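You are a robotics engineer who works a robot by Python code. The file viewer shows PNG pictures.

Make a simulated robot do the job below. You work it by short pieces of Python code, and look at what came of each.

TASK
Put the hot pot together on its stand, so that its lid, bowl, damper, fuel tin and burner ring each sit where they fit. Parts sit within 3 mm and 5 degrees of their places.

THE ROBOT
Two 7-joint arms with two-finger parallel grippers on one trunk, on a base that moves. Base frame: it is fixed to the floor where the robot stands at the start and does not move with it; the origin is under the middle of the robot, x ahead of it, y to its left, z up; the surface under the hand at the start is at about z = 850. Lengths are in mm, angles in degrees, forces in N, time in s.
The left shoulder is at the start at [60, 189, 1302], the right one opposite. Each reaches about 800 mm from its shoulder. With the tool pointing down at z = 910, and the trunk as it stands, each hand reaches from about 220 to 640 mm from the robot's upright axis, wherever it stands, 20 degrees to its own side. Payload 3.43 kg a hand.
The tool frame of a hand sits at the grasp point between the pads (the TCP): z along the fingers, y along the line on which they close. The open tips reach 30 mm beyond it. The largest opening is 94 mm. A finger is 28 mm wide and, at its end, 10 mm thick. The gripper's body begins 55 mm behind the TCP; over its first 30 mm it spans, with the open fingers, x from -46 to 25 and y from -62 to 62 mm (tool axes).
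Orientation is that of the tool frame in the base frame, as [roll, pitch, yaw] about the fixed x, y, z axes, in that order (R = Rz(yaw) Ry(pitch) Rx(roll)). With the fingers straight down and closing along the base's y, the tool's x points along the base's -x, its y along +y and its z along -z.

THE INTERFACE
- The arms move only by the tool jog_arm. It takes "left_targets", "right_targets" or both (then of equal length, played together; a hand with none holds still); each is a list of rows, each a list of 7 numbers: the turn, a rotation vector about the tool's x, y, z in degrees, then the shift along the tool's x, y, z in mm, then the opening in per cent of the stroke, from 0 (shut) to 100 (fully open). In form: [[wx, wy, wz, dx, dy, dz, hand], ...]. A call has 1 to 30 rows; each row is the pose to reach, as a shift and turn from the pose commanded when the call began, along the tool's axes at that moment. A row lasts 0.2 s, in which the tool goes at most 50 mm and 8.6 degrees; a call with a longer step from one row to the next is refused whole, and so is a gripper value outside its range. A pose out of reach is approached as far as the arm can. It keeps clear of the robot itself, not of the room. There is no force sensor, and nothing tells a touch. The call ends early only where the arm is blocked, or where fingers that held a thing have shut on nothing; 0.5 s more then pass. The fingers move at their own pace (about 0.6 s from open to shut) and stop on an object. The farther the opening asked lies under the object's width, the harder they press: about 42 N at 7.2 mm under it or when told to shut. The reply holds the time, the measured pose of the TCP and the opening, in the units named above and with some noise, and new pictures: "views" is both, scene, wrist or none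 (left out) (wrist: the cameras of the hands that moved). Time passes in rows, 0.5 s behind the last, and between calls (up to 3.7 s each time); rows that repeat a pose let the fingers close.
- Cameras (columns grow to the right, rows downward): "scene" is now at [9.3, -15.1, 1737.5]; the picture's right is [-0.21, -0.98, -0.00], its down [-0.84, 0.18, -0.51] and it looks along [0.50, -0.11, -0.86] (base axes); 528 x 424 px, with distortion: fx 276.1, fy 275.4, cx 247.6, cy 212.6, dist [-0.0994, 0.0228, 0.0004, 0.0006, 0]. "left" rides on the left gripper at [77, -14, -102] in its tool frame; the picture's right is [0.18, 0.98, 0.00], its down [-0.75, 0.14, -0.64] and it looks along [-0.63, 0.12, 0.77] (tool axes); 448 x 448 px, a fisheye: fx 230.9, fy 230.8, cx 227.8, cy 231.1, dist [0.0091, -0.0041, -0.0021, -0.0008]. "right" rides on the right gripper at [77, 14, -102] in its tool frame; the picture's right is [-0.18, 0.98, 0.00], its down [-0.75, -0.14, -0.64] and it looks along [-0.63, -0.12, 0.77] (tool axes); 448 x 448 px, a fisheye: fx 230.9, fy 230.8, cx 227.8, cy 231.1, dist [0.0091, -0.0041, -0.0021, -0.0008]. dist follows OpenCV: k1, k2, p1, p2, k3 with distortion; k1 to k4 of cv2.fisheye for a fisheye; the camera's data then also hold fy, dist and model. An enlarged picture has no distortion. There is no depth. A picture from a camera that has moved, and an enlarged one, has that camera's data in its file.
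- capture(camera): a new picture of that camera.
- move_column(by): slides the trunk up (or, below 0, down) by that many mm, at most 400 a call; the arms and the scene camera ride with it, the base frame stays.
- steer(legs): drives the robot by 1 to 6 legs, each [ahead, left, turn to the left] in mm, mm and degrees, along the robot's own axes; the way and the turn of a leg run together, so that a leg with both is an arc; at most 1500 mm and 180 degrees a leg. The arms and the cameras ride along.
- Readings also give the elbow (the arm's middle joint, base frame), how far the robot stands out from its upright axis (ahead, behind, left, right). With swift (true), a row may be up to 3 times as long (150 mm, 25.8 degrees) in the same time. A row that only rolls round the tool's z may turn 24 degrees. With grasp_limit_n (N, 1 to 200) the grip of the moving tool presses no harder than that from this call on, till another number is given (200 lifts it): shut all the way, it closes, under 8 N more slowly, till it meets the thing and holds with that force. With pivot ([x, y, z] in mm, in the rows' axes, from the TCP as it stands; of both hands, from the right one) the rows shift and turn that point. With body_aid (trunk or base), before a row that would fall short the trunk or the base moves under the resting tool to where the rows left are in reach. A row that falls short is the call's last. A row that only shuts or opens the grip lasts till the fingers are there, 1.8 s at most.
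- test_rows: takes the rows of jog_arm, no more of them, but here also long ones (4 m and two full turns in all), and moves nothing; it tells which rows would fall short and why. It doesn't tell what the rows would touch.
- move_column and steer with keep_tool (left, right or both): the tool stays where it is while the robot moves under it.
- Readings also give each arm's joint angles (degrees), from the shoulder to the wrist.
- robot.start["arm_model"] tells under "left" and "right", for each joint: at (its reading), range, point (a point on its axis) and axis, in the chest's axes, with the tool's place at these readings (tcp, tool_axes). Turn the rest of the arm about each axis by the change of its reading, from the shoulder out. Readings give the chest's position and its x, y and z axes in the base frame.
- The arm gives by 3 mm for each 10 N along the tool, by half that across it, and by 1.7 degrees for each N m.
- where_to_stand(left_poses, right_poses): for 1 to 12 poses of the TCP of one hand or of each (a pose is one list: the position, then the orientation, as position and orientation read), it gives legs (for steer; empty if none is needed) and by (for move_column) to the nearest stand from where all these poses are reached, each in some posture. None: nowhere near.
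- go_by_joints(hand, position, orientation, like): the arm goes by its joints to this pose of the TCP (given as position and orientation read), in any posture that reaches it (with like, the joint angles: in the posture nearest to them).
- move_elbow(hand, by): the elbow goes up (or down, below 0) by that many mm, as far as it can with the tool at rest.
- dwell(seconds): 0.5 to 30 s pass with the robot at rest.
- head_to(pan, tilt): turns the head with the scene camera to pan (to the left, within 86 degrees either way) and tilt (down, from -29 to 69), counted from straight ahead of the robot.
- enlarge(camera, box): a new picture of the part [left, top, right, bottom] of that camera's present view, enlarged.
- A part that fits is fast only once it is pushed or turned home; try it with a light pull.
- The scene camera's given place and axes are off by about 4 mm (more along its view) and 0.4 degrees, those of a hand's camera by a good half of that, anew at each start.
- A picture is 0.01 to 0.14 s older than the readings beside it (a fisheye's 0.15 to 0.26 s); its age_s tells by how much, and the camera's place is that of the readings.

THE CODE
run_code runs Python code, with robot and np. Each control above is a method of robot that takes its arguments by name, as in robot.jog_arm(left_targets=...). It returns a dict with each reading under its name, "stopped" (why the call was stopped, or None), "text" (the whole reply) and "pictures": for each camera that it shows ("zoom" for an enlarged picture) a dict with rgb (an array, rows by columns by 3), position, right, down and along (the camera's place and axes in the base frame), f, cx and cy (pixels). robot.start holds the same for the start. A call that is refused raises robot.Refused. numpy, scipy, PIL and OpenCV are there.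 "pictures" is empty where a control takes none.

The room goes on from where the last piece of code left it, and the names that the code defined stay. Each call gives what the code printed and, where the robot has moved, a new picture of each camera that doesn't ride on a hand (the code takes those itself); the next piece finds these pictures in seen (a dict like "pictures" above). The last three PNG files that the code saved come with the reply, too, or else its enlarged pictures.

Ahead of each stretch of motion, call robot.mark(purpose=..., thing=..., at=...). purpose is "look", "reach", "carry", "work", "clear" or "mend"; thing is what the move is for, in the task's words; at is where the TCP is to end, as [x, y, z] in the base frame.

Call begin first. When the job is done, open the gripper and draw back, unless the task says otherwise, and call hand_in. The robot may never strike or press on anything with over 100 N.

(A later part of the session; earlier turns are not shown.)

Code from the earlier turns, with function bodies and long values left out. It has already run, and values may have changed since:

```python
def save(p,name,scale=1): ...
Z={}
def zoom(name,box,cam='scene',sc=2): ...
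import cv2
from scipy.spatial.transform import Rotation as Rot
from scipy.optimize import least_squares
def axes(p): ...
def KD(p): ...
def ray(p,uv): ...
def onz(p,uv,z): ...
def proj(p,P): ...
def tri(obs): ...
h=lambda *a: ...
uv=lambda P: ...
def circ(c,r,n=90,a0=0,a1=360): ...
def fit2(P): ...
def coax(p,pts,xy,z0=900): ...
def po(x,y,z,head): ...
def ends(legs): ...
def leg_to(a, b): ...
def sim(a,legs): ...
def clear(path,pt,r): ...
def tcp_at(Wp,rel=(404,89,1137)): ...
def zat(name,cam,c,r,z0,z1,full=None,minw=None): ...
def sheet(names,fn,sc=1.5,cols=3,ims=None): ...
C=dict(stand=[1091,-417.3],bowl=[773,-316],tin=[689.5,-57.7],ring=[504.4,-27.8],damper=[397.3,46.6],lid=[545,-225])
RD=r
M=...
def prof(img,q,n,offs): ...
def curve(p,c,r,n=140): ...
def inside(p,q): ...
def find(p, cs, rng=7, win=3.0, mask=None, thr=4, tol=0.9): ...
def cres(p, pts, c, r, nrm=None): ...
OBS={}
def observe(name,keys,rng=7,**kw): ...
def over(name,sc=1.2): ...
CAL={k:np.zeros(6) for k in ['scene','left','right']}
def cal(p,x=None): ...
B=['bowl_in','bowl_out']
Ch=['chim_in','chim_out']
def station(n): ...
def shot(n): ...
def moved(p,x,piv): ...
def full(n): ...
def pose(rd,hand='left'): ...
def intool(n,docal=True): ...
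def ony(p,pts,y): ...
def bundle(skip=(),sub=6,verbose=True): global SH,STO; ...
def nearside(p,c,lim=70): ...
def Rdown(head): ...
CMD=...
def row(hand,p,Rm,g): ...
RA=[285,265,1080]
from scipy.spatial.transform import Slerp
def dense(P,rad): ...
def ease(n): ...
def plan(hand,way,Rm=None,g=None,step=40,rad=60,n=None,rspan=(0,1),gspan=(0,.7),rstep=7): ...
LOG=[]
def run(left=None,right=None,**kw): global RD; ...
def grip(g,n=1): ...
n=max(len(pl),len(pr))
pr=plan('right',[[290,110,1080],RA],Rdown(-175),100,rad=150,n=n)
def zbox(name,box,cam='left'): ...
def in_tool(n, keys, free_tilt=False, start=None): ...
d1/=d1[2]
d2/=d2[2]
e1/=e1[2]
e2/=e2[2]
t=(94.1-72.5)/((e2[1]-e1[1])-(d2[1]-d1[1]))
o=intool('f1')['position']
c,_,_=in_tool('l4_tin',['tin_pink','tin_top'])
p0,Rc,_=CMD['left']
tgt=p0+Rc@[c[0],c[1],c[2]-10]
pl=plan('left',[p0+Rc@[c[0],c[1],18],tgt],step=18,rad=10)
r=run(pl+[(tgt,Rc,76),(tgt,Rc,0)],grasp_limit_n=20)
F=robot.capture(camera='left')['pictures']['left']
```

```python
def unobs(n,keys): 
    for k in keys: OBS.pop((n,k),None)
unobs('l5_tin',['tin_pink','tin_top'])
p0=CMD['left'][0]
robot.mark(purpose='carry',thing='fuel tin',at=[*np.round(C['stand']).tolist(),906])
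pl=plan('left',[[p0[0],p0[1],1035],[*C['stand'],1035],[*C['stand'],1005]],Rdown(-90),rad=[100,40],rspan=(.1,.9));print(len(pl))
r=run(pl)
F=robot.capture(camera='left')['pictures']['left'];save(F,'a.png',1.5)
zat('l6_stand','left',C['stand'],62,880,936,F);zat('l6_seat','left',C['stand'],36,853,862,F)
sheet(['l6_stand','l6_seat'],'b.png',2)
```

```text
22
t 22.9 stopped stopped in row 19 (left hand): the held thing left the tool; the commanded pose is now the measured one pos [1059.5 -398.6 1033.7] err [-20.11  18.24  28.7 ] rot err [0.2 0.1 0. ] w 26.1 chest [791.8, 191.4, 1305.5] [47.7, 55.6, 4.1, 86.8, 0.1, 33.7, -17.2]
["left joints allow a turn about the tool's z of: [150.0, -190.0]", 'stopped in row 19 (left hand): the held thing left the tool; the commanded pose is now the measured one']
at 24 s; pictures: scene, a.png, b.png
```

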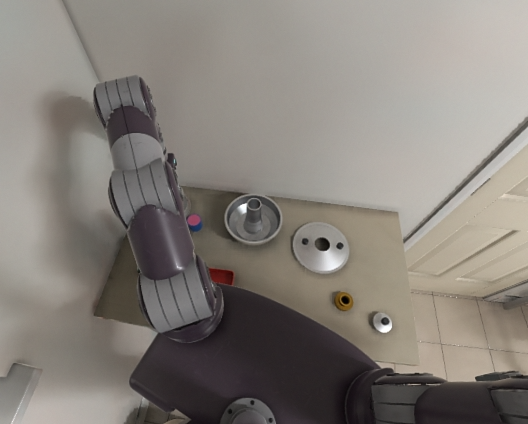

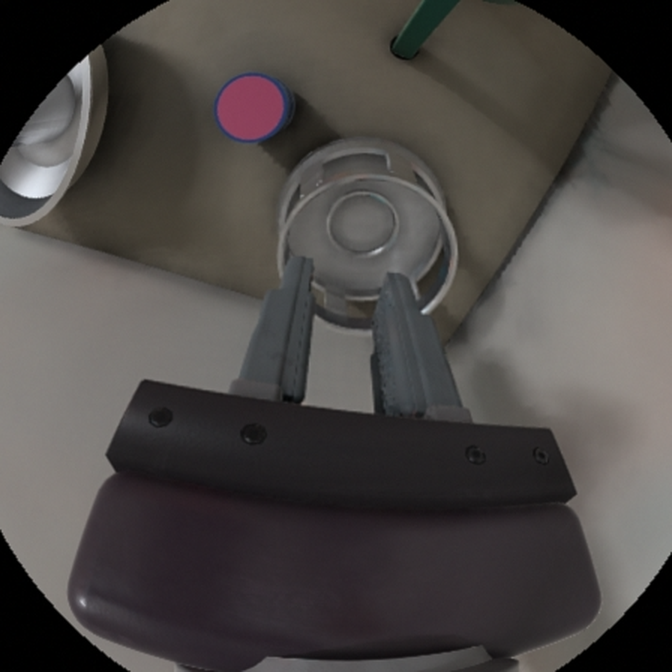

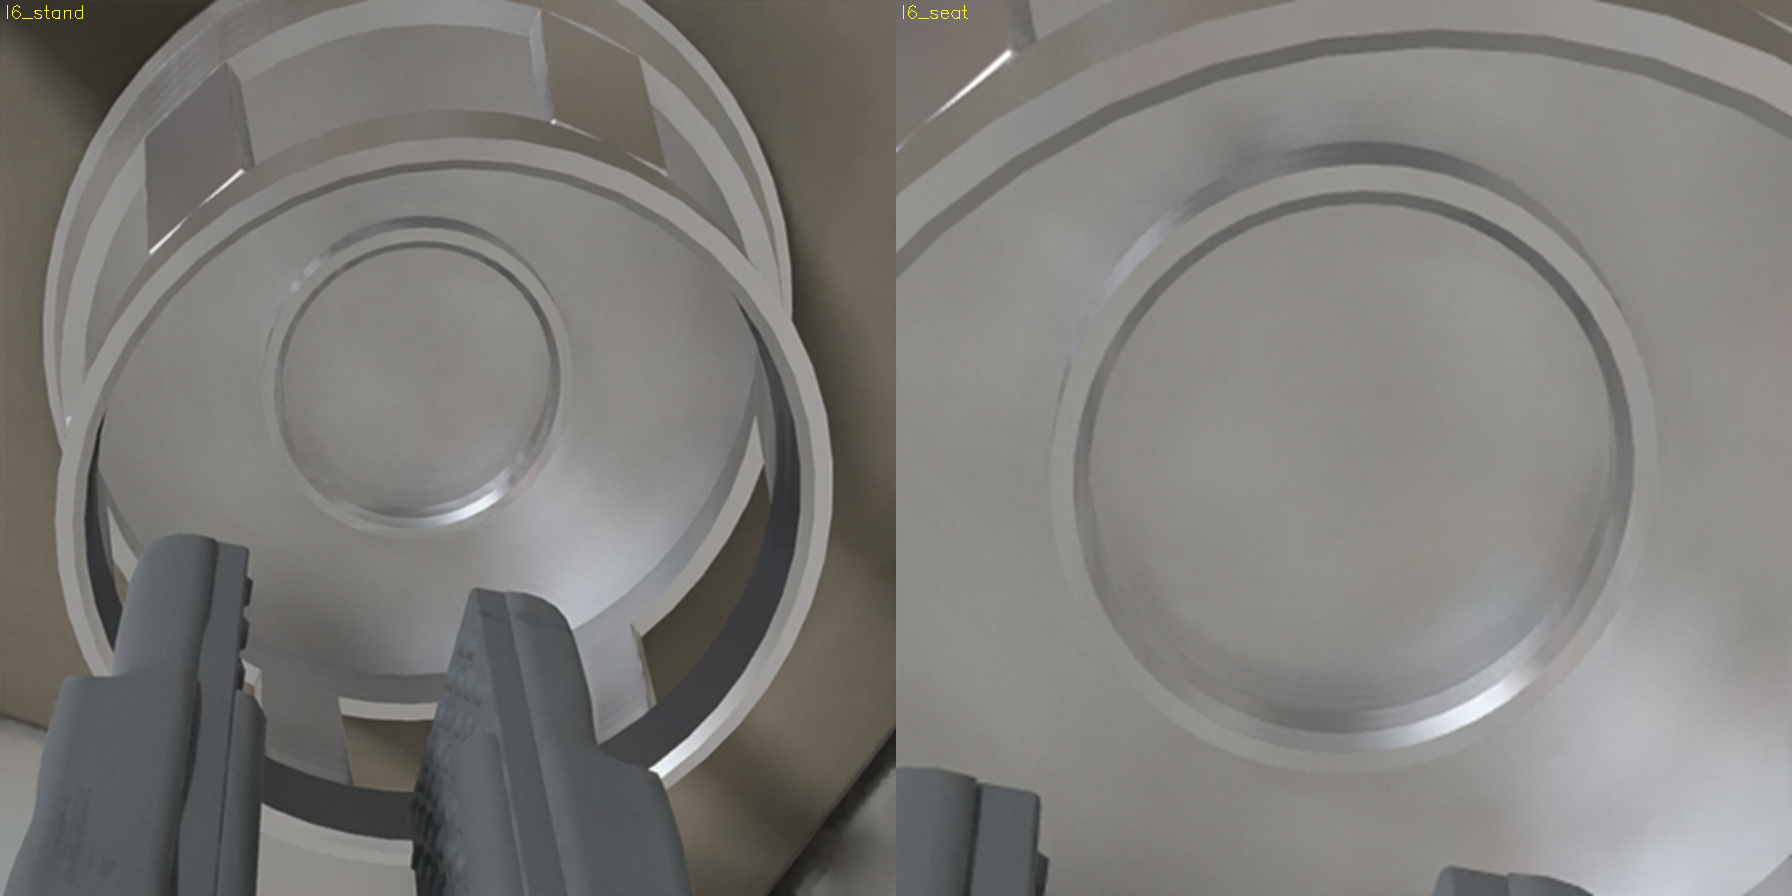

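```python
print([round(x[2]) for x in pl]);print(RD['text'])
p,Rm=pose(RD);CMD['left']=[p,Rm,RD['left_grip_width']/.94]
M['stand_in']=('stand',935.5,55.5);M['seat_in']=('stand',862,27.7);M['seat_out']=('stand',862,30)
observe('l6_stand',['stand_out'],4,win=4);observe('l6_stand',['stand_in'],2,win=4);observe('l6_seat',['seat_in','seat_out'],3,win=4,thr=2)
C['tinB']=onz(F,[[252/1.5,108/1.5]],892)[0,:2];M['tinB_pink']=('tinB',*M['tin_pink'][1:])
zat('l6_tin','left',C['tinB'],32,850,893,F);zat('s6_tin','scene',C['tinB'],32,850,893);zat('s6_bowl','scene',C['bowl'],103,880,1000)
observe('l6_tin',['tinB_pink'],5);observe('s6_tin',['tinB_pink'],5);observe('s6_bowl',B+Ch,3)
bundle(verbose=2)
ns=['l6_stand','l6_seat','l6_tin','s6_tin','s6_bowl'];sheet(ns,'a.png',ims=[over(n,1.2) for n in ns])
```

```text
[0, 0, 0, 0, 0, 0, 0, 0, 0, 0, 0, 0, 0, 0, 0, 0, 0, 0, 0, 0, 0, 0]
time_s: 22.9
left_position: [1059.5, -398.6, 1033.7]
left_orientation: [-179.9, -0.2, 90.0]
left_grip_width: 26.1
left_joint angles: [47.7, 55.6, 4.1, 86.8, 0.1, 33.7, -17.2]
left_elbow: [1007.2, -226.7, 1444.9]
right_position: [286.0, 263.3, 1080.8]
right_orientation: [-179.9, -0.2, 4.9]
right_grip_width: 93.9
right_joint angles: [64.4, 20.4, 28.0, 113.7, -0.4, 18.1, -9.7]
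right_elbow: [401.4, 252.6, 1535.1]
left joints allow a turn about the tool's z of: [150.0, -190.0]
trunk travel left (down, up): [-877.0, 113.0]
robot x, y, heading: [789.9, 190.5, -120.7]
stands out: [427.0, 261.0, 587.0, 523.0]
chest position: [791.8, 191.4, 1305.5]
chest axes: [[-0.5085, -0.8611, -0.0008], [0.8611, -0.5085, -0.0002], [-0.0002, -0.0008, 1.0]]
head pan, tilt: [28.0, 58.0]
stopped in row 19 (left hand): the held thing left the tool; the commanded pose is now the measured one
l6_stand stand_out 103 [-1.28  0.64 57.91]
l6_stand stand_in 100 [-1.27  0.67 55.34]
l6_seat seat_in 139 [-1.24  1.07 27.37]
l6_seat seat_out 123 [-1.24  1.07 29.62]
l6_tin tinB_pink 140 [-3.6  -2.14 22.51]
s6_tin tinB_pink 140 [-1.26 -3.08 22.66]
s6_bowl bowl_in 140 [ 0.1  -0.13 92.65]
s6_bowl bowl_out 135 [  0.12  -0.03 100.29]
s6_bowl chim_in 140 [ 0.04 -0.08 19.96]
s6_bowl chim_out 136 [ 0.05 -0.08 23.63]
bowl [ 773.09 -319.19] +- [0.7  0.91]
damper [395.79  44.37] +- [0.92 1.01]
lid [ 540.52 -224.77] +- [0.79 0.94]
ring [501.68 -29.92] +- [0.8  0.91]
stand [1078.3  -416.78] +- [0.83 1.05]
tin [683.64 -60.15] +- [0.68 0.81]
tinB [ 984.02 -333.18] +- [0.75 1.08]
bowl_in [918.17  92.46] +- [0.82 0.16]
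bowl_out [918.21 100.13] +- [0.82 0.17]
chim_in [1000.37   19.92] +- [0.78 0.06]
chim_out [1000.36   23.58] +- [0.78 0.06]
damper_rim [862.86  29.61] +- [0.85 0.06]
lid_hole [877.57  26.85] +- [0.83 0.07]
lid_rim [857.95  99.15] +- [0.83 0.17]
ring_in [874.99  13.92] +- [0.81 0.03]
ring_neck [874.91  18.05] +- [0.82 0.04]
ring_sh [861.88  29.35] +- [0.82 0.05]
seat_in [860.11  27.56] +- [3.4  0.33]
seat_out [860.05  29.83] +- [3.41 0.35]
stand_in [935.06  55.54] +- [0.93 0.13]
stand_out [935.12  58.1 ] +- [0.9  0.11]
tinB_pink [892.41  22.51] +- [1.46 0.1 ]
tin_base [850.94  24.9 ] +- [0.8  0.16]
tin_pink [892.14  22.59] +- [0.79 0.05]
tin_top [891.8   25.05] +- [0.8  0.05]
scene [-2.35  2.56  8.56  0.04  0.3   0.04] +- [1.   1.02 1.41 0.06 0.06 0.08]
left [-1.62 -0.1   0.82  0.09 -0.   -0.08] +- [0.54 0.67 0.86 0.06 0.07 0.07]
right [ 0.5  -2.34  2.92  0.05 -0.    0.05] +- [0.98 0.97 1.11 0.11 0.09 0.09]
0 [-0.29  1.18 -0.04 -0.   -0.   -0.02] +- [1.65 1.64 0.29 0.03 0.03 0.1 ]
2 [ 0.55  1.17  0.07 -0.    0.   -0.05] +- [1.1  1.02 0.28 0.03 0.03 0.07]
('left', 409, 1238) [ 0.07 -0.77  0.92  0.    0.06 -0.05] +- [0.65 0.64 0.53 0.06 0.06 0.07]
('left', 688, 1240) [-0.01 -0.72 -1.26  0.02 -0.01  0.1 ] +- [0.46 0.48 0.43 0.06 0.05 0.05]
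('left', 710, 1046) [-0.94  1.36 -0.2   0.02 -0.03 -0.03] +- [0.51 0.53 0.48 0.07 0.06 0.05]
('left', 1043, 1133) [ 0.8  -0.11  0.39 -0.   -0.03  0.  ] +- [0.6  0.68 0.73 0.08 0.08 0.08]
('left', 1045, 1134) [-0.14 -0.05  0.   -0.    0.02 -0.  ] +- [0.57 0.77 0.8  0.08 0.07 0.08]
('left', 1045, 1134) [-0.13  0.09  0.44 -0.   -0.01 -0.  ] +- [0.55 0.62 0.55 0.07 0.07 0.08]
('right', 169, 1181) [ 0.31  0.5  -0.48  0.06  0.01  0.03] +- [0.7  0.7  0.71 0.07 0.07 0.08]
('right', 444, 1181) [-0.03 -0.4  -0.12 -0.06 -0.02 -0.04] +- [0.68 0.68 0.68 0.07 0.07 0.07]
('scene', 9, 1737) [-0.02  0.08 -0.25 -0.01 -0.02 -0.  ] +- [0.78 0.78 0.59 0.06 0.05 0.08]
('scene', 544, 1739) [-0.34  0.35  0.09  0.01 -0.    0.02] +- [0.69 0.68 0.62 0.05 0.05 0.06]
('scene', 815, 1737) [ 0.11 -0.15 -0.08 -0.   -0.01  0.  ] +- [0.72 0.72 0.75 0.05 0.06 0.07]
('scene', 817, 1739) [ 0.36 -0.25 -0.01  0.01  0.01 -0.04] +- [0.65 0.63 0.54 0.05 0.05 0.06]
('scene', 818, 1742) [-0.03  0.06 -0.03  0.    0.01 -0.  ] +- [0.68 0.64 0.63 0.05 0.05 0.07]
bad []
at 24 s; pictures: a.png
```

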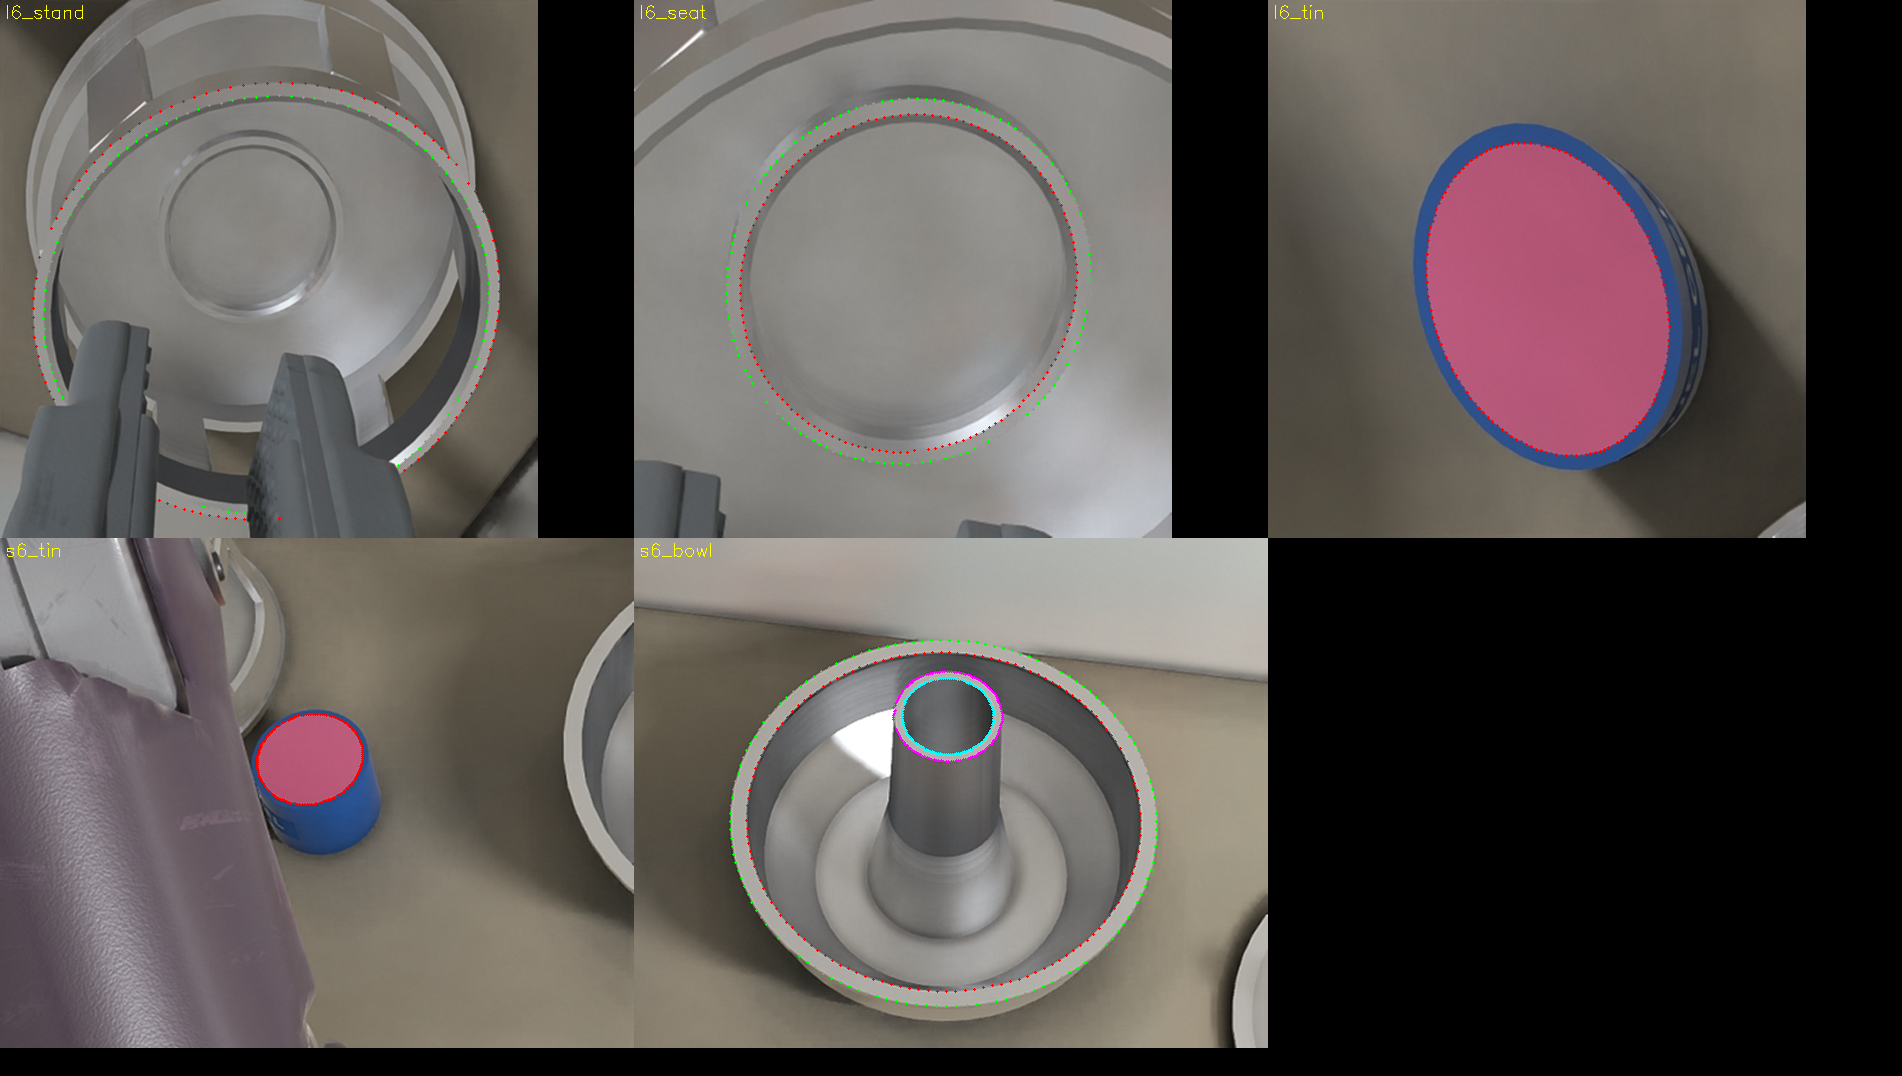

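```python
M['tinB_top']=('tinB',M['tinB_pink'][1]-.35,25.05);M['tinB_pink']=('tinB',M['tinB_pink'][1],22.59)
robot.mark(purpose='mend',thing='fuel tin',at=[984,-333,895])
pl=plan('left',[[*C['tinB'],1015],[*C['tinB'],940]],Rdown(-70),76,rad=50,step=30,rspan=(0,.8));print(len(pl))
r=run(pl,grasp_limit_n=200)
F=robot.capture(camera='left')['pictures']['left'];save(F,'a.png',1.5)
zat('l7_tin','left',C['tinB'],30,850,893,F);observe('l7_tin',['tinB_pink','tinB_top'],4,win=4)
print(in_tool('l7_tin',['tinB_pink','tinB_top']))
zat('l7_bowl','left',C['bowl'],95,850,900,F);zat('l7_stand','left',C['stand'],70,850,900,F);zat('s7_hand','scene',C['tinB'],70,850,1000)
sheet(['l7_tin','l7_bowl','l7_stand','s7_hand'],'b.png',1.5,2)
```

```text
8
t 26.4 stopped None pos [ 985.7 -333.5  940.8] err [ 1.68 -0.32  0.8 ] rot err [-0.07  0.19  0.  ] w 71.8 chest [791.4, 191.3, 1305.5] [40.1, 57.4, 15.2, 96.3, 1.3, 11.1, 9.3]
["left joints allow a turn about the tool's z of: [180.0, -160.0]"]
l7_tin tinB_pink 140 [ 2.14  0.5  22.85]
l7_tin tinB_top 138 [ 2.21  0.46 25.37]
(array([ 1.21,  0.52, 46.87]), array([ 0., -0., -1.]), np.float64(0.2937702466843426))
at 26 s; pictures: scene, a.png, b.png
```

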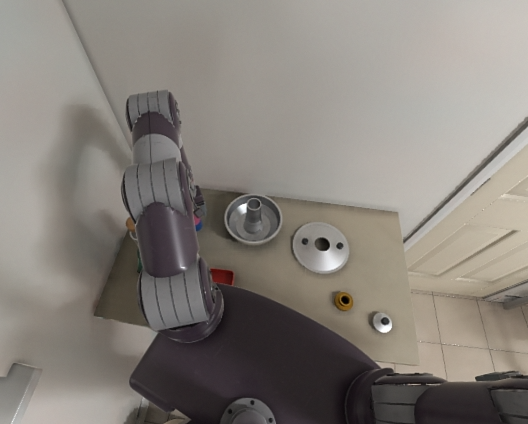

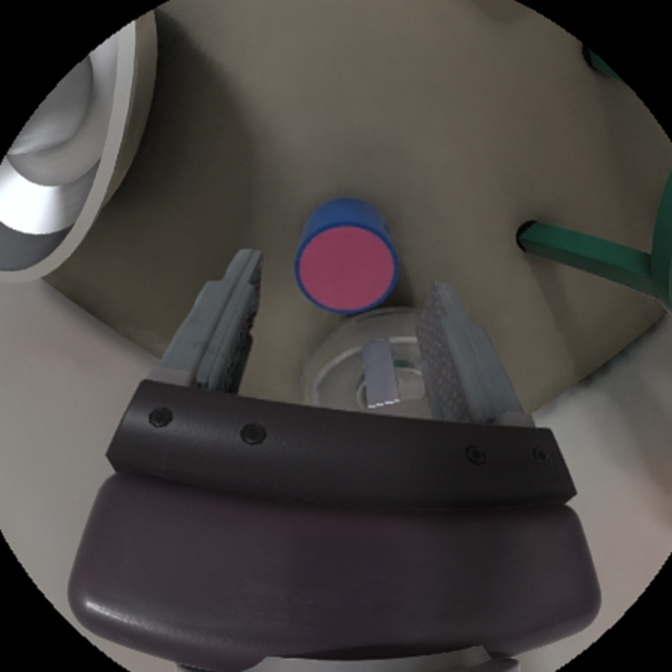

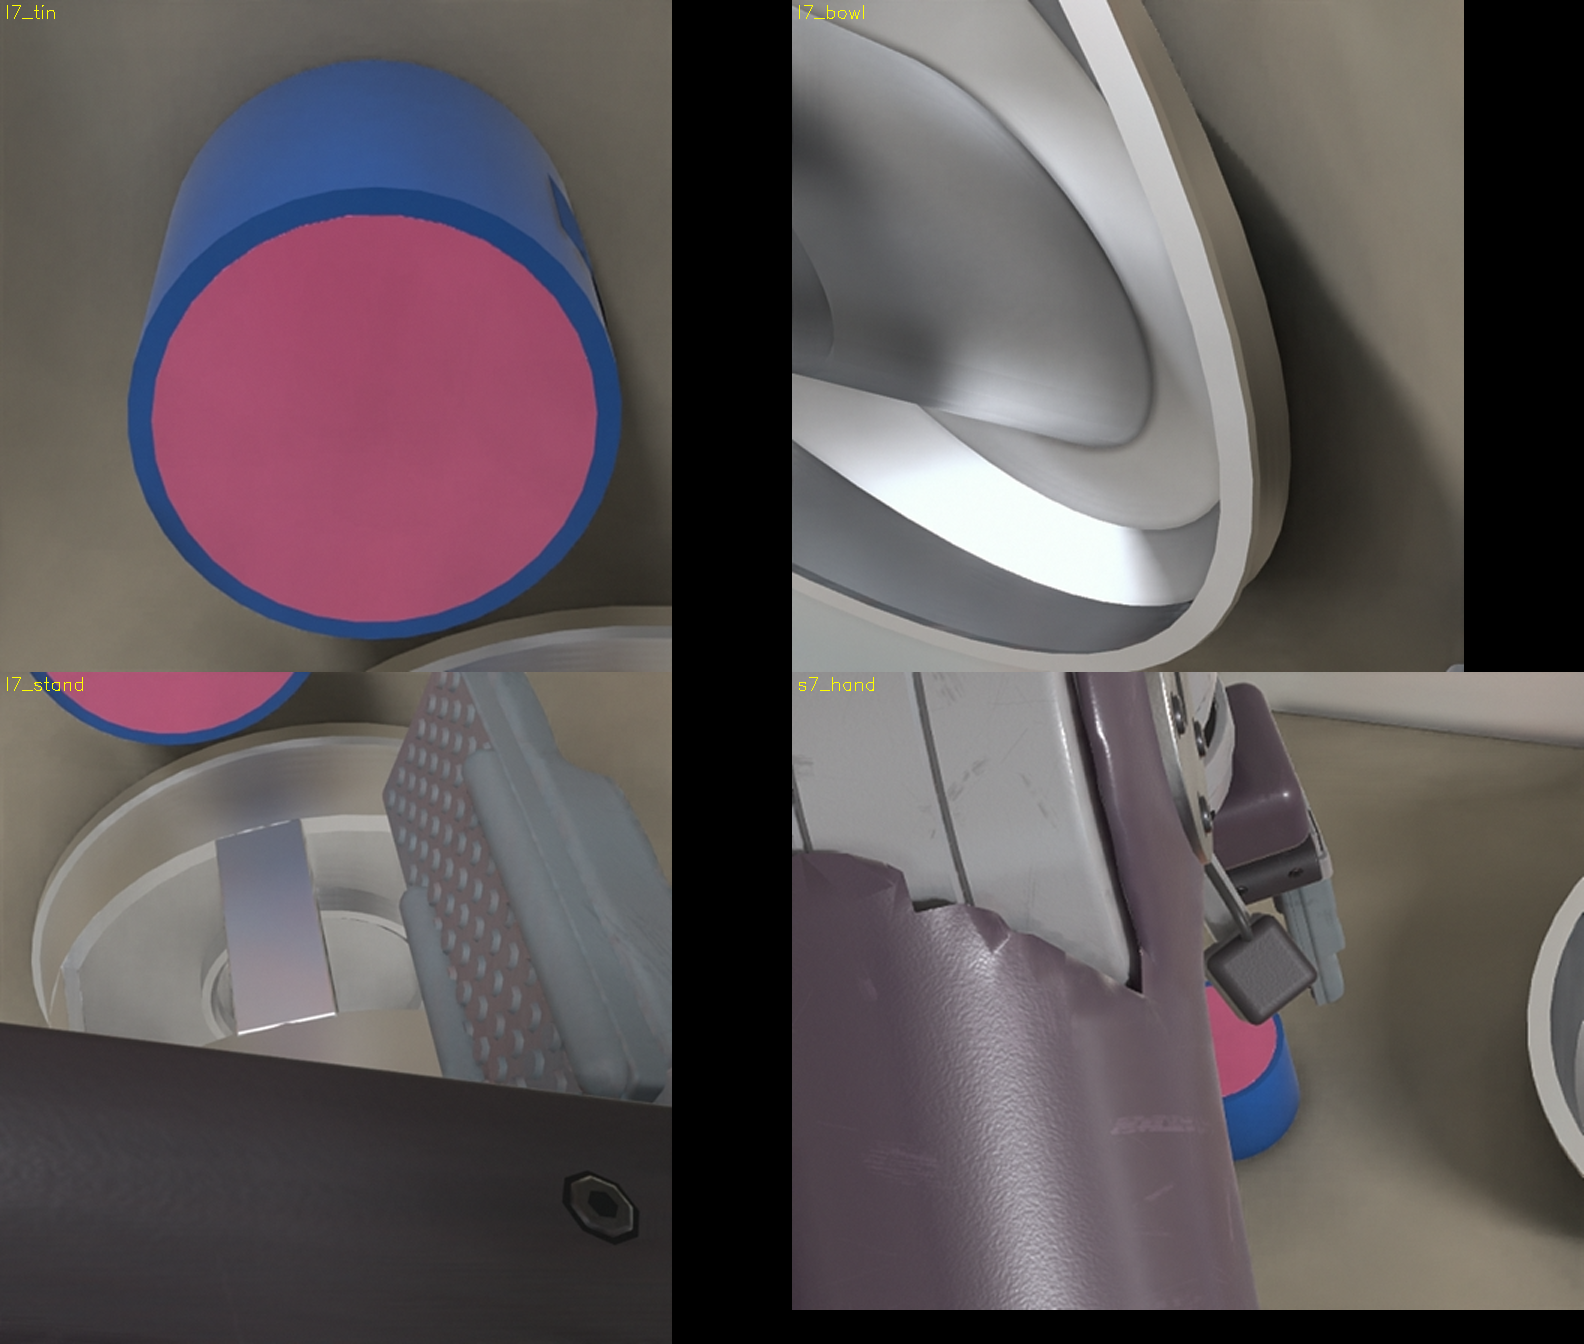

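```python
c,_,_=in_tool('l7_tin',['tinB_pink','tinB_top'])
p0,Rc,_=CMD['left'];tgt=p0+Rc@[c[0]-.5,c[1]+.5,c[2]-3]
pl=plan('left',[tgt],step=18)
r=run(pl+[(tgt,Rc,76),(tgt,Rc,0)])
def held(name,keys,c0,box,free=True,rng=3,win=4,thr=4,mask=None,up=None):
    # measure a held part in the tool frame; c0: rough centre of the first circle
    zbox(name,box);p=intool(name);Fl=np.diag([1,-1,-1.])
    if up is not None: Fl=Rot.align_vectors([[0,0,1]],[Fl@up])[0].as_matrix()@Fl
    q=dict(p)
    for k in('position','right','down','along'):q[k]=Fl@p[k]
    c0=Fl@np.array(c0,float);res=find(q,[(c0+[0,0,M[k][1]-M[keys[0]][1]],M[k][2]) for k in keys],rng,win=win,thr=thr,mask=mask)
    def f(x):
        nn=np.array([x[3],x[4],1.]);nn/=np.linalg.norm(nn)
        return np.r_[np.concatenate([cres(q,pts,x[:3]+nn*(M[k][1]-M[keys[0]][1]),M[k][2],nn) for k,(pts,_) in zip(keys,res)]),x[3:]*(1 if free else 1e5)]
    s=least_squares(f,np.r_[c0,0,0],loss='cauchy',f_scale=1,x_scale=[1,1,1,.01,.01]);nn=Fl.T@np.array([s.x[3],s.x[4],1.]);nn/=np.linalg.norm(nn)
    for k,(pts,_) in zip(keys,res):OBS[name,k]=pts
    Z[name]['ov']=over(name,1.5);unobs(name,keys);c=Fl.T@s.x[:3]
    print(name,'centre',c,'tilt',np.degrees(nn[:2]),'rms',np.sqrt(np.mean(s.fun**2)).round(2),[len(x[0]) for x in res]);return c,nn
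TB=[178,140,288,260]
c1,n1=held('l8_tin',['tin_pink','tin_top'],[.5,-.5,3],TB)
r=run(plan('left',[tgt+[0,0,14]],step=8))
c2,n2=held('l9_tin',['tin_pink','tin_top'],c1,TB)
sheet(['l8_tin','l9_tin'],'a.png',ims=[Z[n]['ov'] for n in['l8_tin','l9_tin']])
```

```text
t 28.5 stopped None pos [ 985.3 -331.2  896.1] err [ 0.56  0.97 -0.03] rot err [0.12 0.26 0.1 ] w 49.1 chest [791.4, 191.3, 1305.5] [39.9, 64.8, 16.0, 90.4, 0.8, 8.9, 10.0]
["left joints allow a turn about the tool's z of: [180.0, -160.0]"]
l8_tin centre [-0.77 -0.52  2.12] tilt [ 0.28 -0.03] rms 0.33 [139, 109]
t 29.3 stopped None pos [ 985.8 -331.4  910.3] err [1.06 0.77 0.17] rot err [0.12 0.26 0.1 ] w 49.1 chest [791.4, 191.4, 1305.4] [40.0, 62.2, 16.1, 92.4, 0.8, 9.4, 9.9]
["left joints allow a turn about the tool's z of: [180.0, -160.0]"]
l9_tin centre [-0.75 -0.52  2.1 ] tilt [ 0.27 -0.03] rms 0.32 [139, 111]
at 29 s; pictures: scene, a.png
```

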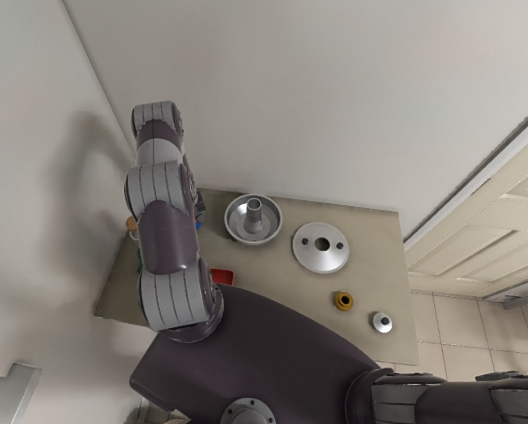

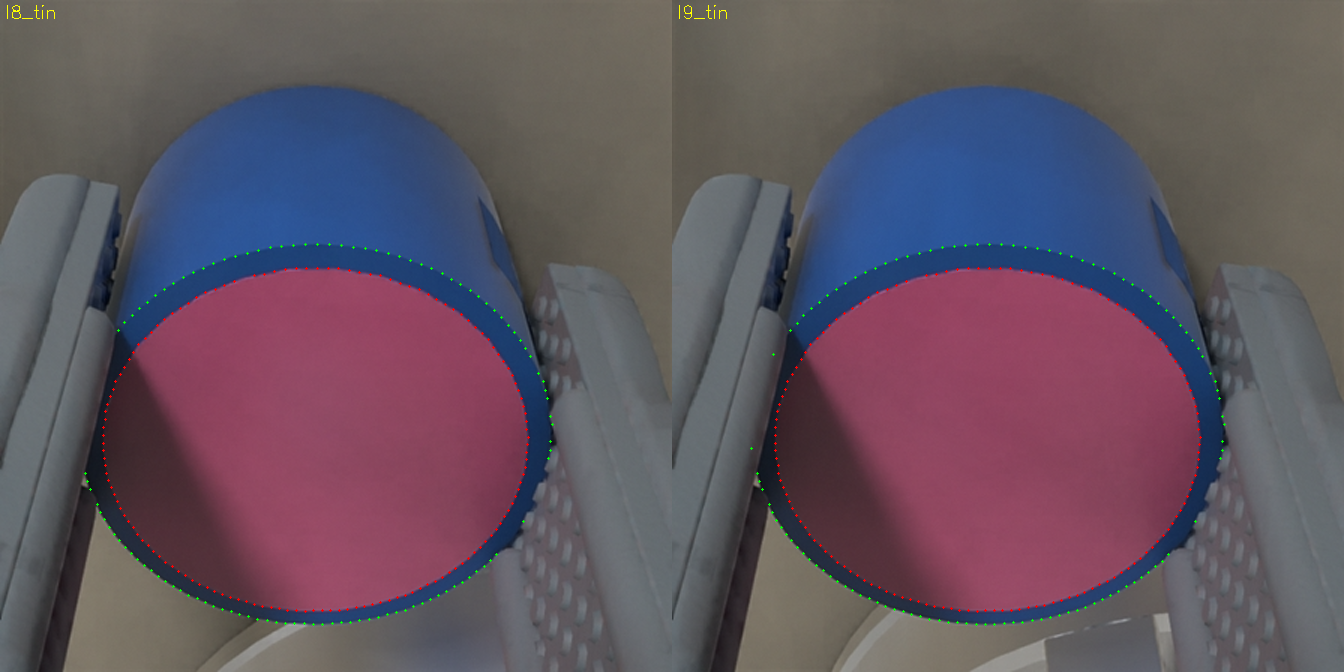

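```python
robot.mark(purpose='carry',thing='fuel tin',at=[1078,-417,899])
p0=CMD['left'][0];sx=C['stand']+[-1.2,0]
pl=plan('left',[[p0[0],p0[1],1005],[*sx,1005],[*sx,990]],rad=[35,15],step=28);print(len(pl))
r=run(pl)
F=robot.capture(camera='left')['pictures']['left'];save(F,'a.png',1.5)
c2,n2=held('l10_tin',['tin_pink','tin_top'],c2,TB)
zat('l10_stand','left',C['stand'],62,900,936,F)
observe('l10_stand',['stand_out','stand_in'],4,win=3);observe('l10_stand',['seat_in','seat_out'],4,win=2,thr=2)
print(in_tool('l10_stand',['stand_out','stand_in']),in_tool('l10_stand',['stand_out','stand_in'],True),in_tool('l10_stand',['seat_in','seat_out']))
sheet(['l10_stand'],'b.png',ims=[over('l10_stand',2)])
```

```text
11
t 32.0 stopped None pos [1078.5 -416.3  990.4] err [1.4  0.48 0.4 ] rot err [0.12 0.26 0.1 ] w 49.1 chest [791.7, 191.1, 1305.5] [49.1, 63.8, 5.5, 75.9, 0.2, 34.9, 1.4]
["left joints allow a turn about the tool's z of: [170.0, -170.0]"]
l10_tin centre [-0.76 -0.53  2.12] tilt [ 0.26 -0.06] rms 0.32 [138, 110]
l10_stand stand_out 81 [ 0.69  2.69 57.69]
l10_stand stand_in 89 [ 0.7   2.68 55.16]
l10_stand seat_in 94 [ 1.34  1.74 27.51]
l10_stand seat_out 91 [ 1.4   1.72 29.79]
(array([ 0.72,  2.18, 54.25]), array([ 0., -0., -1.]), np.float64(0.23563645111371745)) (array([ 0.72,  2.16, 54.26]), array([ 0., -0., -1.]), np.float64(0.23021031084405258)) (array([ -0.29,   2.43, 128.48]), array([ 0., -0., -1.]), np.float64(0.21041616101689067))
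at 32 s; pictures: scene, a.png, b.png
```

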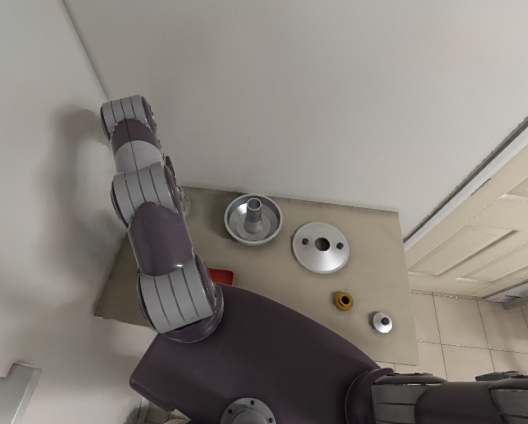

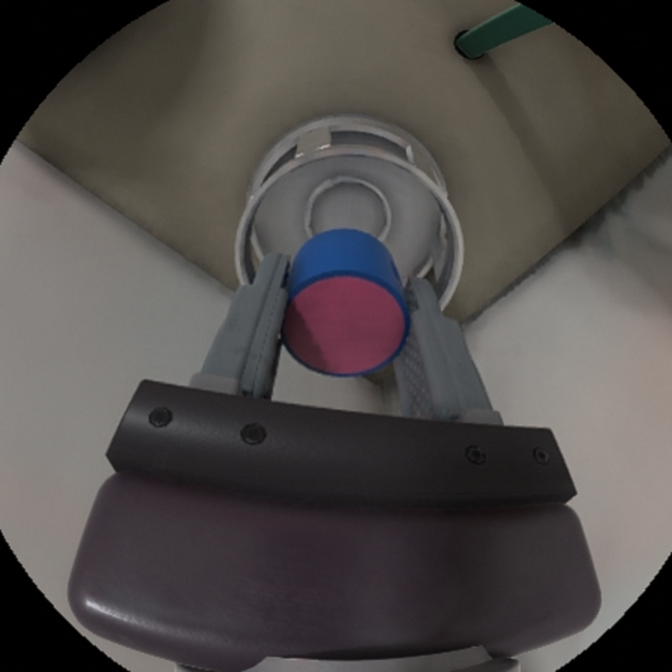

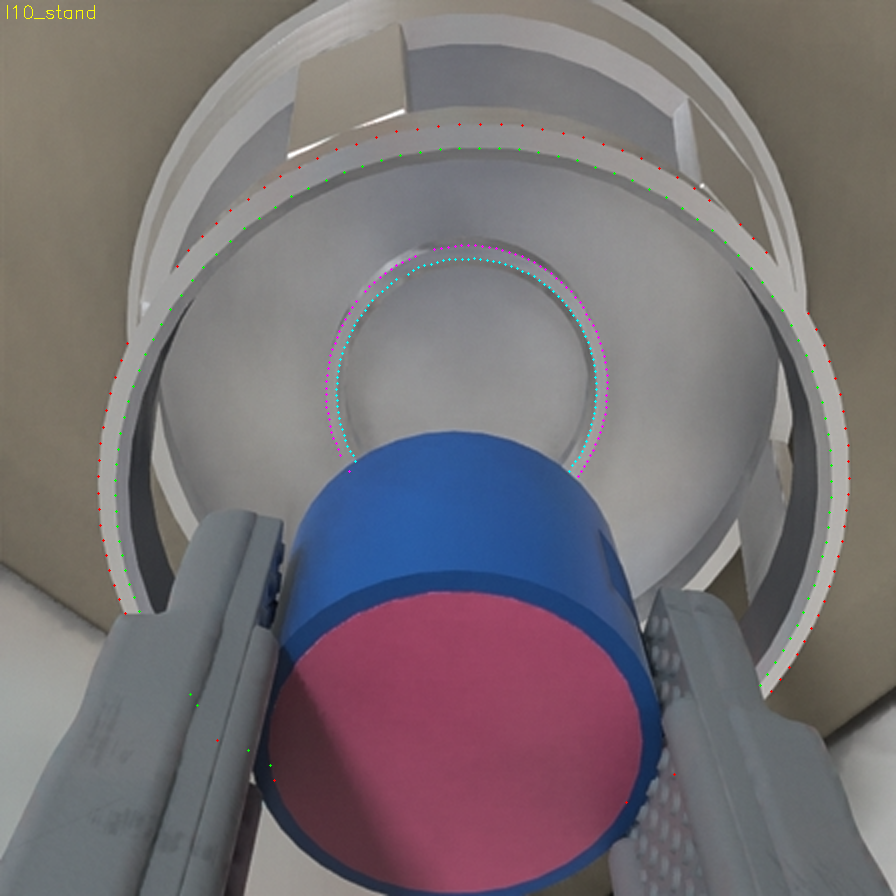

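```python
def shot(n):
    p=Z[n];return (p['cam'],)+tuple(SHOT.setdefault((p['cam'],n.split('_')[0] if '_' in n else '0'),np.round(p['position'],1)))
SHOT={}
bundle(verbose=0);print(C['stand'],[(k,np.round(M[k][1:],2)) for k in('seat_in','seat_out','stand_in','stand_out','tin_pink','tin_top','tinB_top','tin_base')],CAL['left'])
cs_,_,_=in_tool('l10_stand',['seat_in','seat_out','stand_out','stand_in']);print(cs_)
c2,n2=held('l10_tin',['tin_pink','tin_top'],c2,TB)
bot=c2-n2*41.3;d=cs_-bot;print(bot,d)
CMD['left'][1]=Rot.from_rotvec(np.radians([.1,.25,.05])).as_matrix()@CMD['left'][1]
p0,Rc,_=CMD['left'];Rn=Rdown(-70)
seatW=p0+Rc@cs_;tgt=seatW+[0,0,6]-Rn@bot;print(seatW,tgt)
r=run(plan('left',[[tgt[0],tgt[1],p0[2]-12],tgt],Rn,rad=8,step=20))
F=robot.capture(camera='left')['pictures']['left'];save(F,'a.png',1.5)
c2,n2=held('l11_tin',['tin_pink','tin_top'],c2,TB)
zbox('l11_stand',[90,90,370,300]);zbox('l11_seat',[185,110,285,200])
observe('l11_stand',['stand_out','stand_in'],4,win=3)
print(in_tool('l11_stand',['stand_out','stand_in']),in_tool('l11_stand',['stand_out','stand_in'],True))
sheet(['l11_stand','l11_seat'],'b.png',ims=[over('l11_stand',2),over('l11_seat',2)])
```

```text
bad []
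[1078.39 -415.2 ] [('seat_in', array([861.03,  27.5 ])), ('seat_out', array([861.  ,  29.78])), ('stand_in', array([935.2 ,  55.51])), ('stand_out', array([935.2 ,  58.06])), ('tin_pink', array([892.5 ,  22.56])), ('tin_top', array([892.17,  25.02])), ('tinB_top', array([893.92,  24.83])), ('tin_base', array([851.27,  24.85]))] [-1.99 -0.54  0.43  0.14 -0.04 -0.12]
[  0.99   1.59 128.21]
l10_tin centre [-0.08 -1.11  2.05] tilt [ 0.23 -0.01] rms 0.3 [139, 108]
[-0.25 -1.11 43.35] [ 1.24  2.7  84.86]
[1077.69 -415.08  861.79] [1078.65 -414.47  911.14]
t 33.5 stopped None pos [1079.2 -414.1  911.8] err [0.55 0.37 0.66] rot err [-0.21 -0.29  0.1 ] w 48.9 chest [791.8, 190.9, 1305.5] [49.3, 75.1, 6.8, 67.7, -0.4, 30.0, 1.7]
["left joints allow a turn about the tool's z of: [170.0, -170.0]"]
l11_tin centre [-0.08 -1.09  1.99] tilt [0.09 0.07] rms 0.27 [139, 111]
l11_stand stand_out 80 [ 0.01 -0.2  58.2 ]
l11_stand stand_in 79 [ 0.02 -0.19 55.62]
(array([ -0.36,  -1.31, -24.39]), array([-0.01,  0.  , -1.  ]), np.float64(0.2124862495451787)) (array([ -0.36,  -1.29, -24.39]), array([-0.01,  0.01, -1.  ]), np.float64(0.20771124605048844))
at 34 s; pictures: scene, a.png, b.png
```

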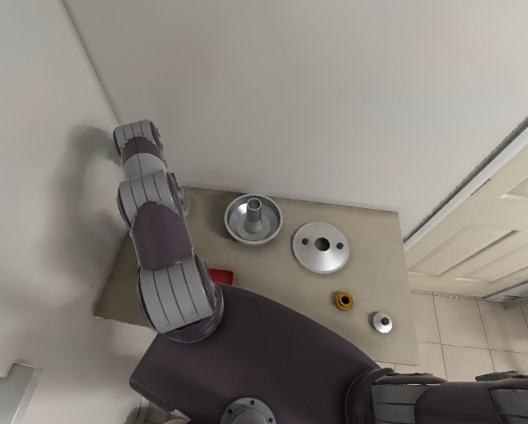

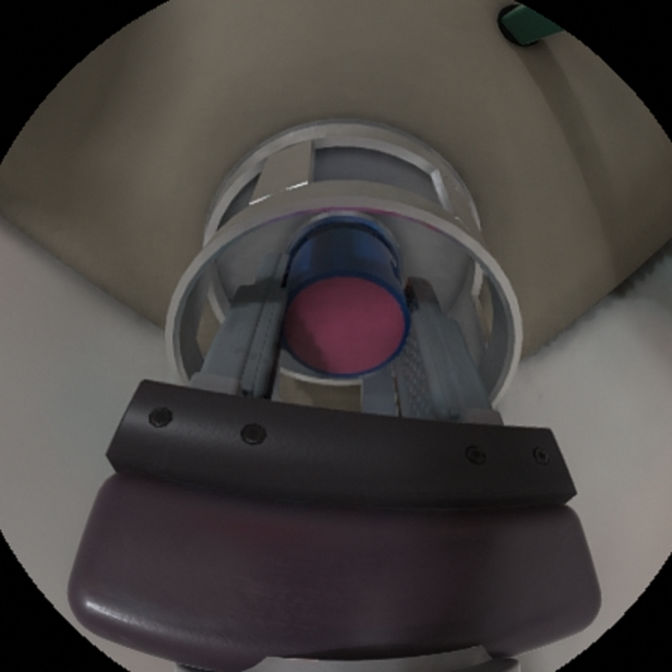

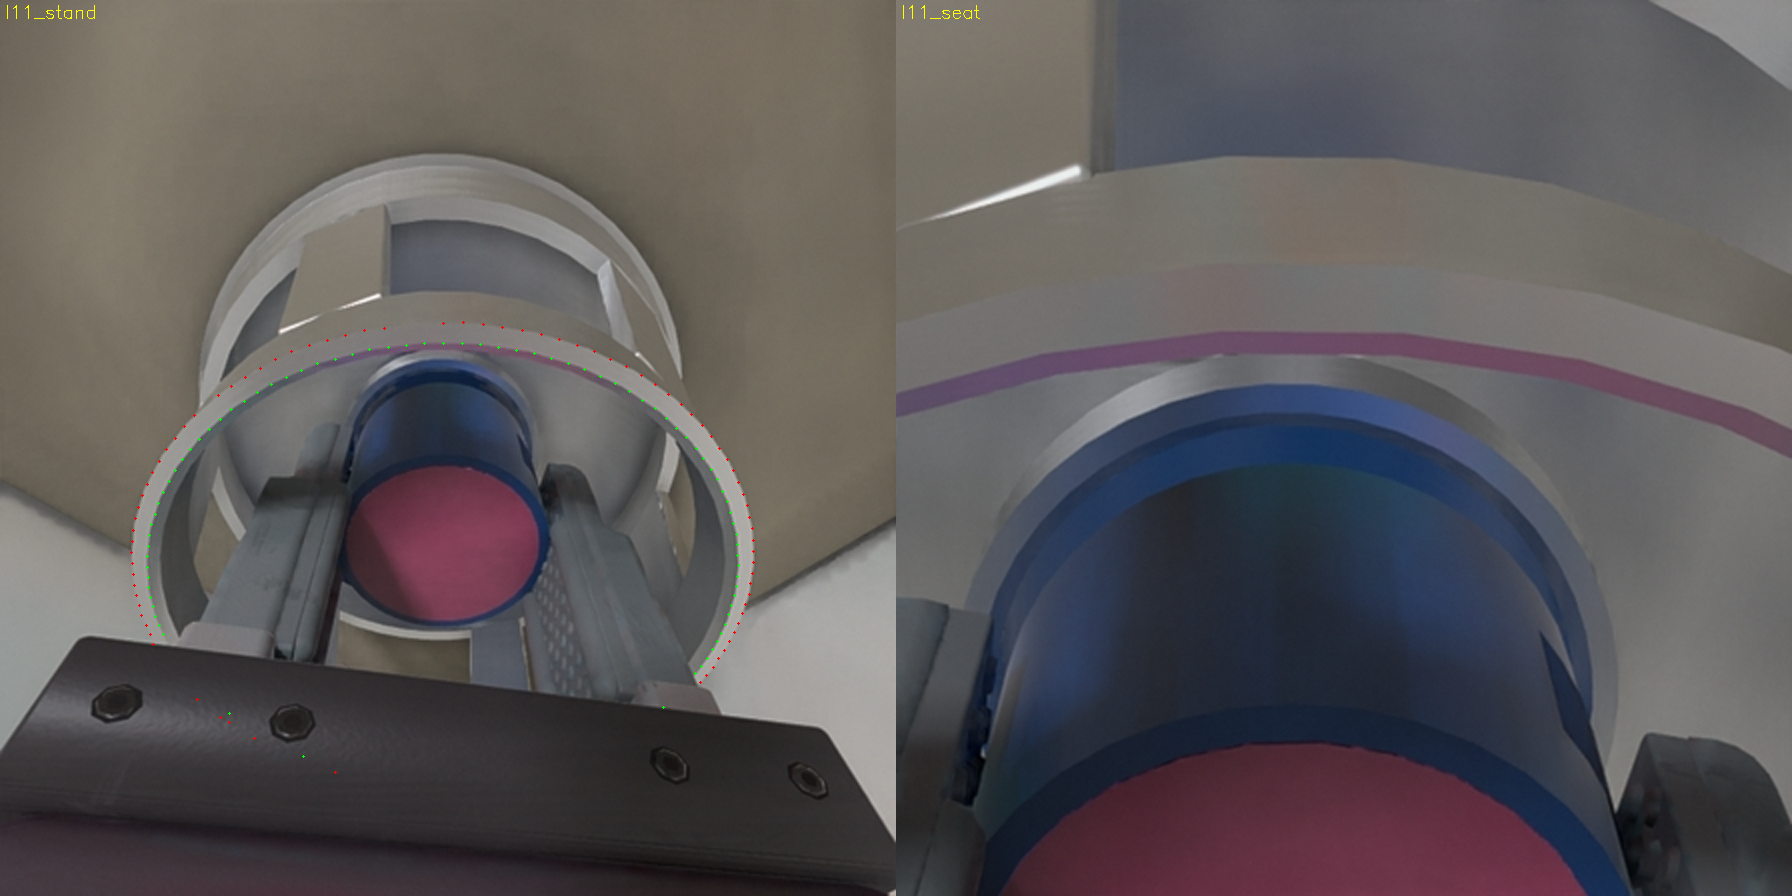

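```python
p0,Rc,_=CMD['left']
r=run(plan('left',[p0+[0,0,-14.8]],step=6))
c2,n2=held('l12_tin',['tin_pink','tin_top'],c2,TB)
c3,n3=held('l12_stand',['stand_out','stand_in'],[-.3,-1.3,-38],[70,100,390,310],win=4)
sheet(['l12_tin','l12_stand'],'a.png',ims=[Z[n]['ov'] for n in['l12_tin','l12_stand']])
print('tin bottom below stand top',c2[2]+41.3-c3[2])
```

```text
t 34.6 stopped None pos [1080.  -414.8  900.4] err [ 1.35 -0.33  4.06] rot err [-0.21 -0.29  0.  ] w 48.9 chest [790.3, 192.4, 1304.9] [49.4, 77.6, 6.5, 65.4, -0.3, 30.3, 1.4]
["left joints allow a turn about the tool's z of: [170.0, -170.0]"]
l12_tin centre [-0.08 -1.11  2.  ] tilt [0.1  0.05] rms 0.29 [137, 107]
l12_stand centre [ -0.45  -1.85 -35.68] tilt [-0.04  0.23] rms 0.25 [73, 66]
tin bottom below stand top 78.98015837977448
at 35 s; pictures: scene, a.png
```

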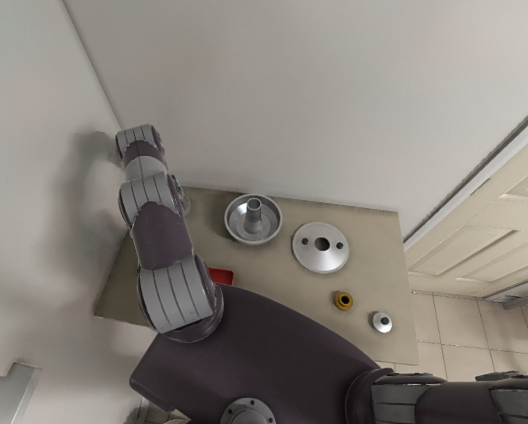

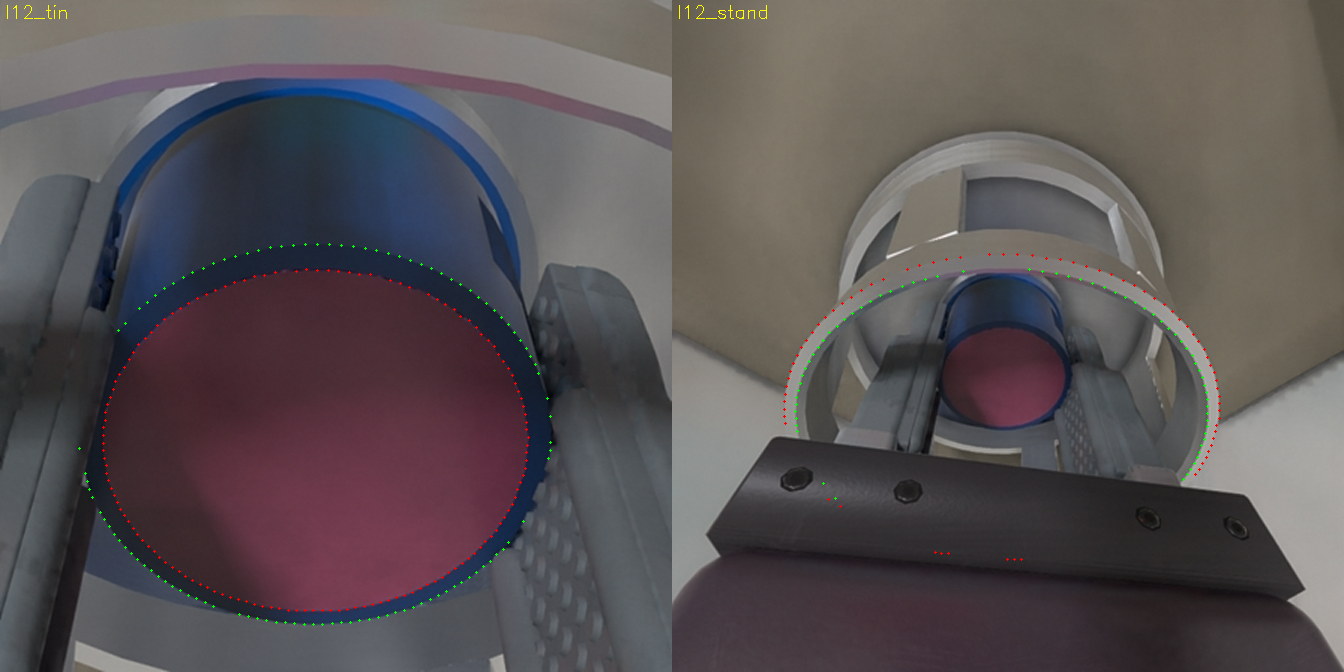

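```python
def z_at_r(p,pts,xy,r,z0):
    return [round(float(least_squares(lambda z:np.linalg.norm(onz(p,[q],z[0])[0,:2]-xy)-r,[z0]).x[0]),1) for q in pts]
p=full('l6_seat')
print('seat top',z_at_r(p,h([465,164],[380,176],[560,181]),C['stand'],29.78,860),'seat foot',z_at_r(p,h([465,141],[400,148],[540,152]),C['stand'],29.78,855))
q=intool('l10_tin');Fl=np.diag([1,-1,-1.])
for k in('position','right','down','along'):q[k]=Fl@q[k]
cc=Fl@c2
im=Z['l8_tin']['rgb'].astype(float);bl=im[...,2]-im[...,0];pts=[]
for u in(160,185,210,235,260):
    col=bl[:,u];k=np.argmax(col>(col[20]+col[110])/2-8);pts.append([u,k-.5])
print(pts,np.array(z_at_r(q,pts,cc[:2],25.02,-43))-cc[2])
sheet(['l6_seat','l11_seat'],'a.png',ims=[cv2.resize(Z['l6_seat']['rgb'][50:160,160:310],None,fx=6,fy=6,interpolation=cv2.INTER_CUBIC),cv2.resize(Z['l7_stand']['rgb'][20:260,10:310],None,fx=3,fy=3,interpolation=cv2.INTER_CUBIC)])
```

```text
seat top [860.9, 860.4, 862.0] seat foot [852.9, 852.8, 853.3]
[[160, np.float64(65.5)], [185, np.float64(59.5)], [210, np.float64(56.5)], [235, np.float64(59.5)], [260, np.float64(66.5)]] [-41.1 -40.7 -41.1 -40.8 -40.9]
at 35 s; pictures: a.png
```

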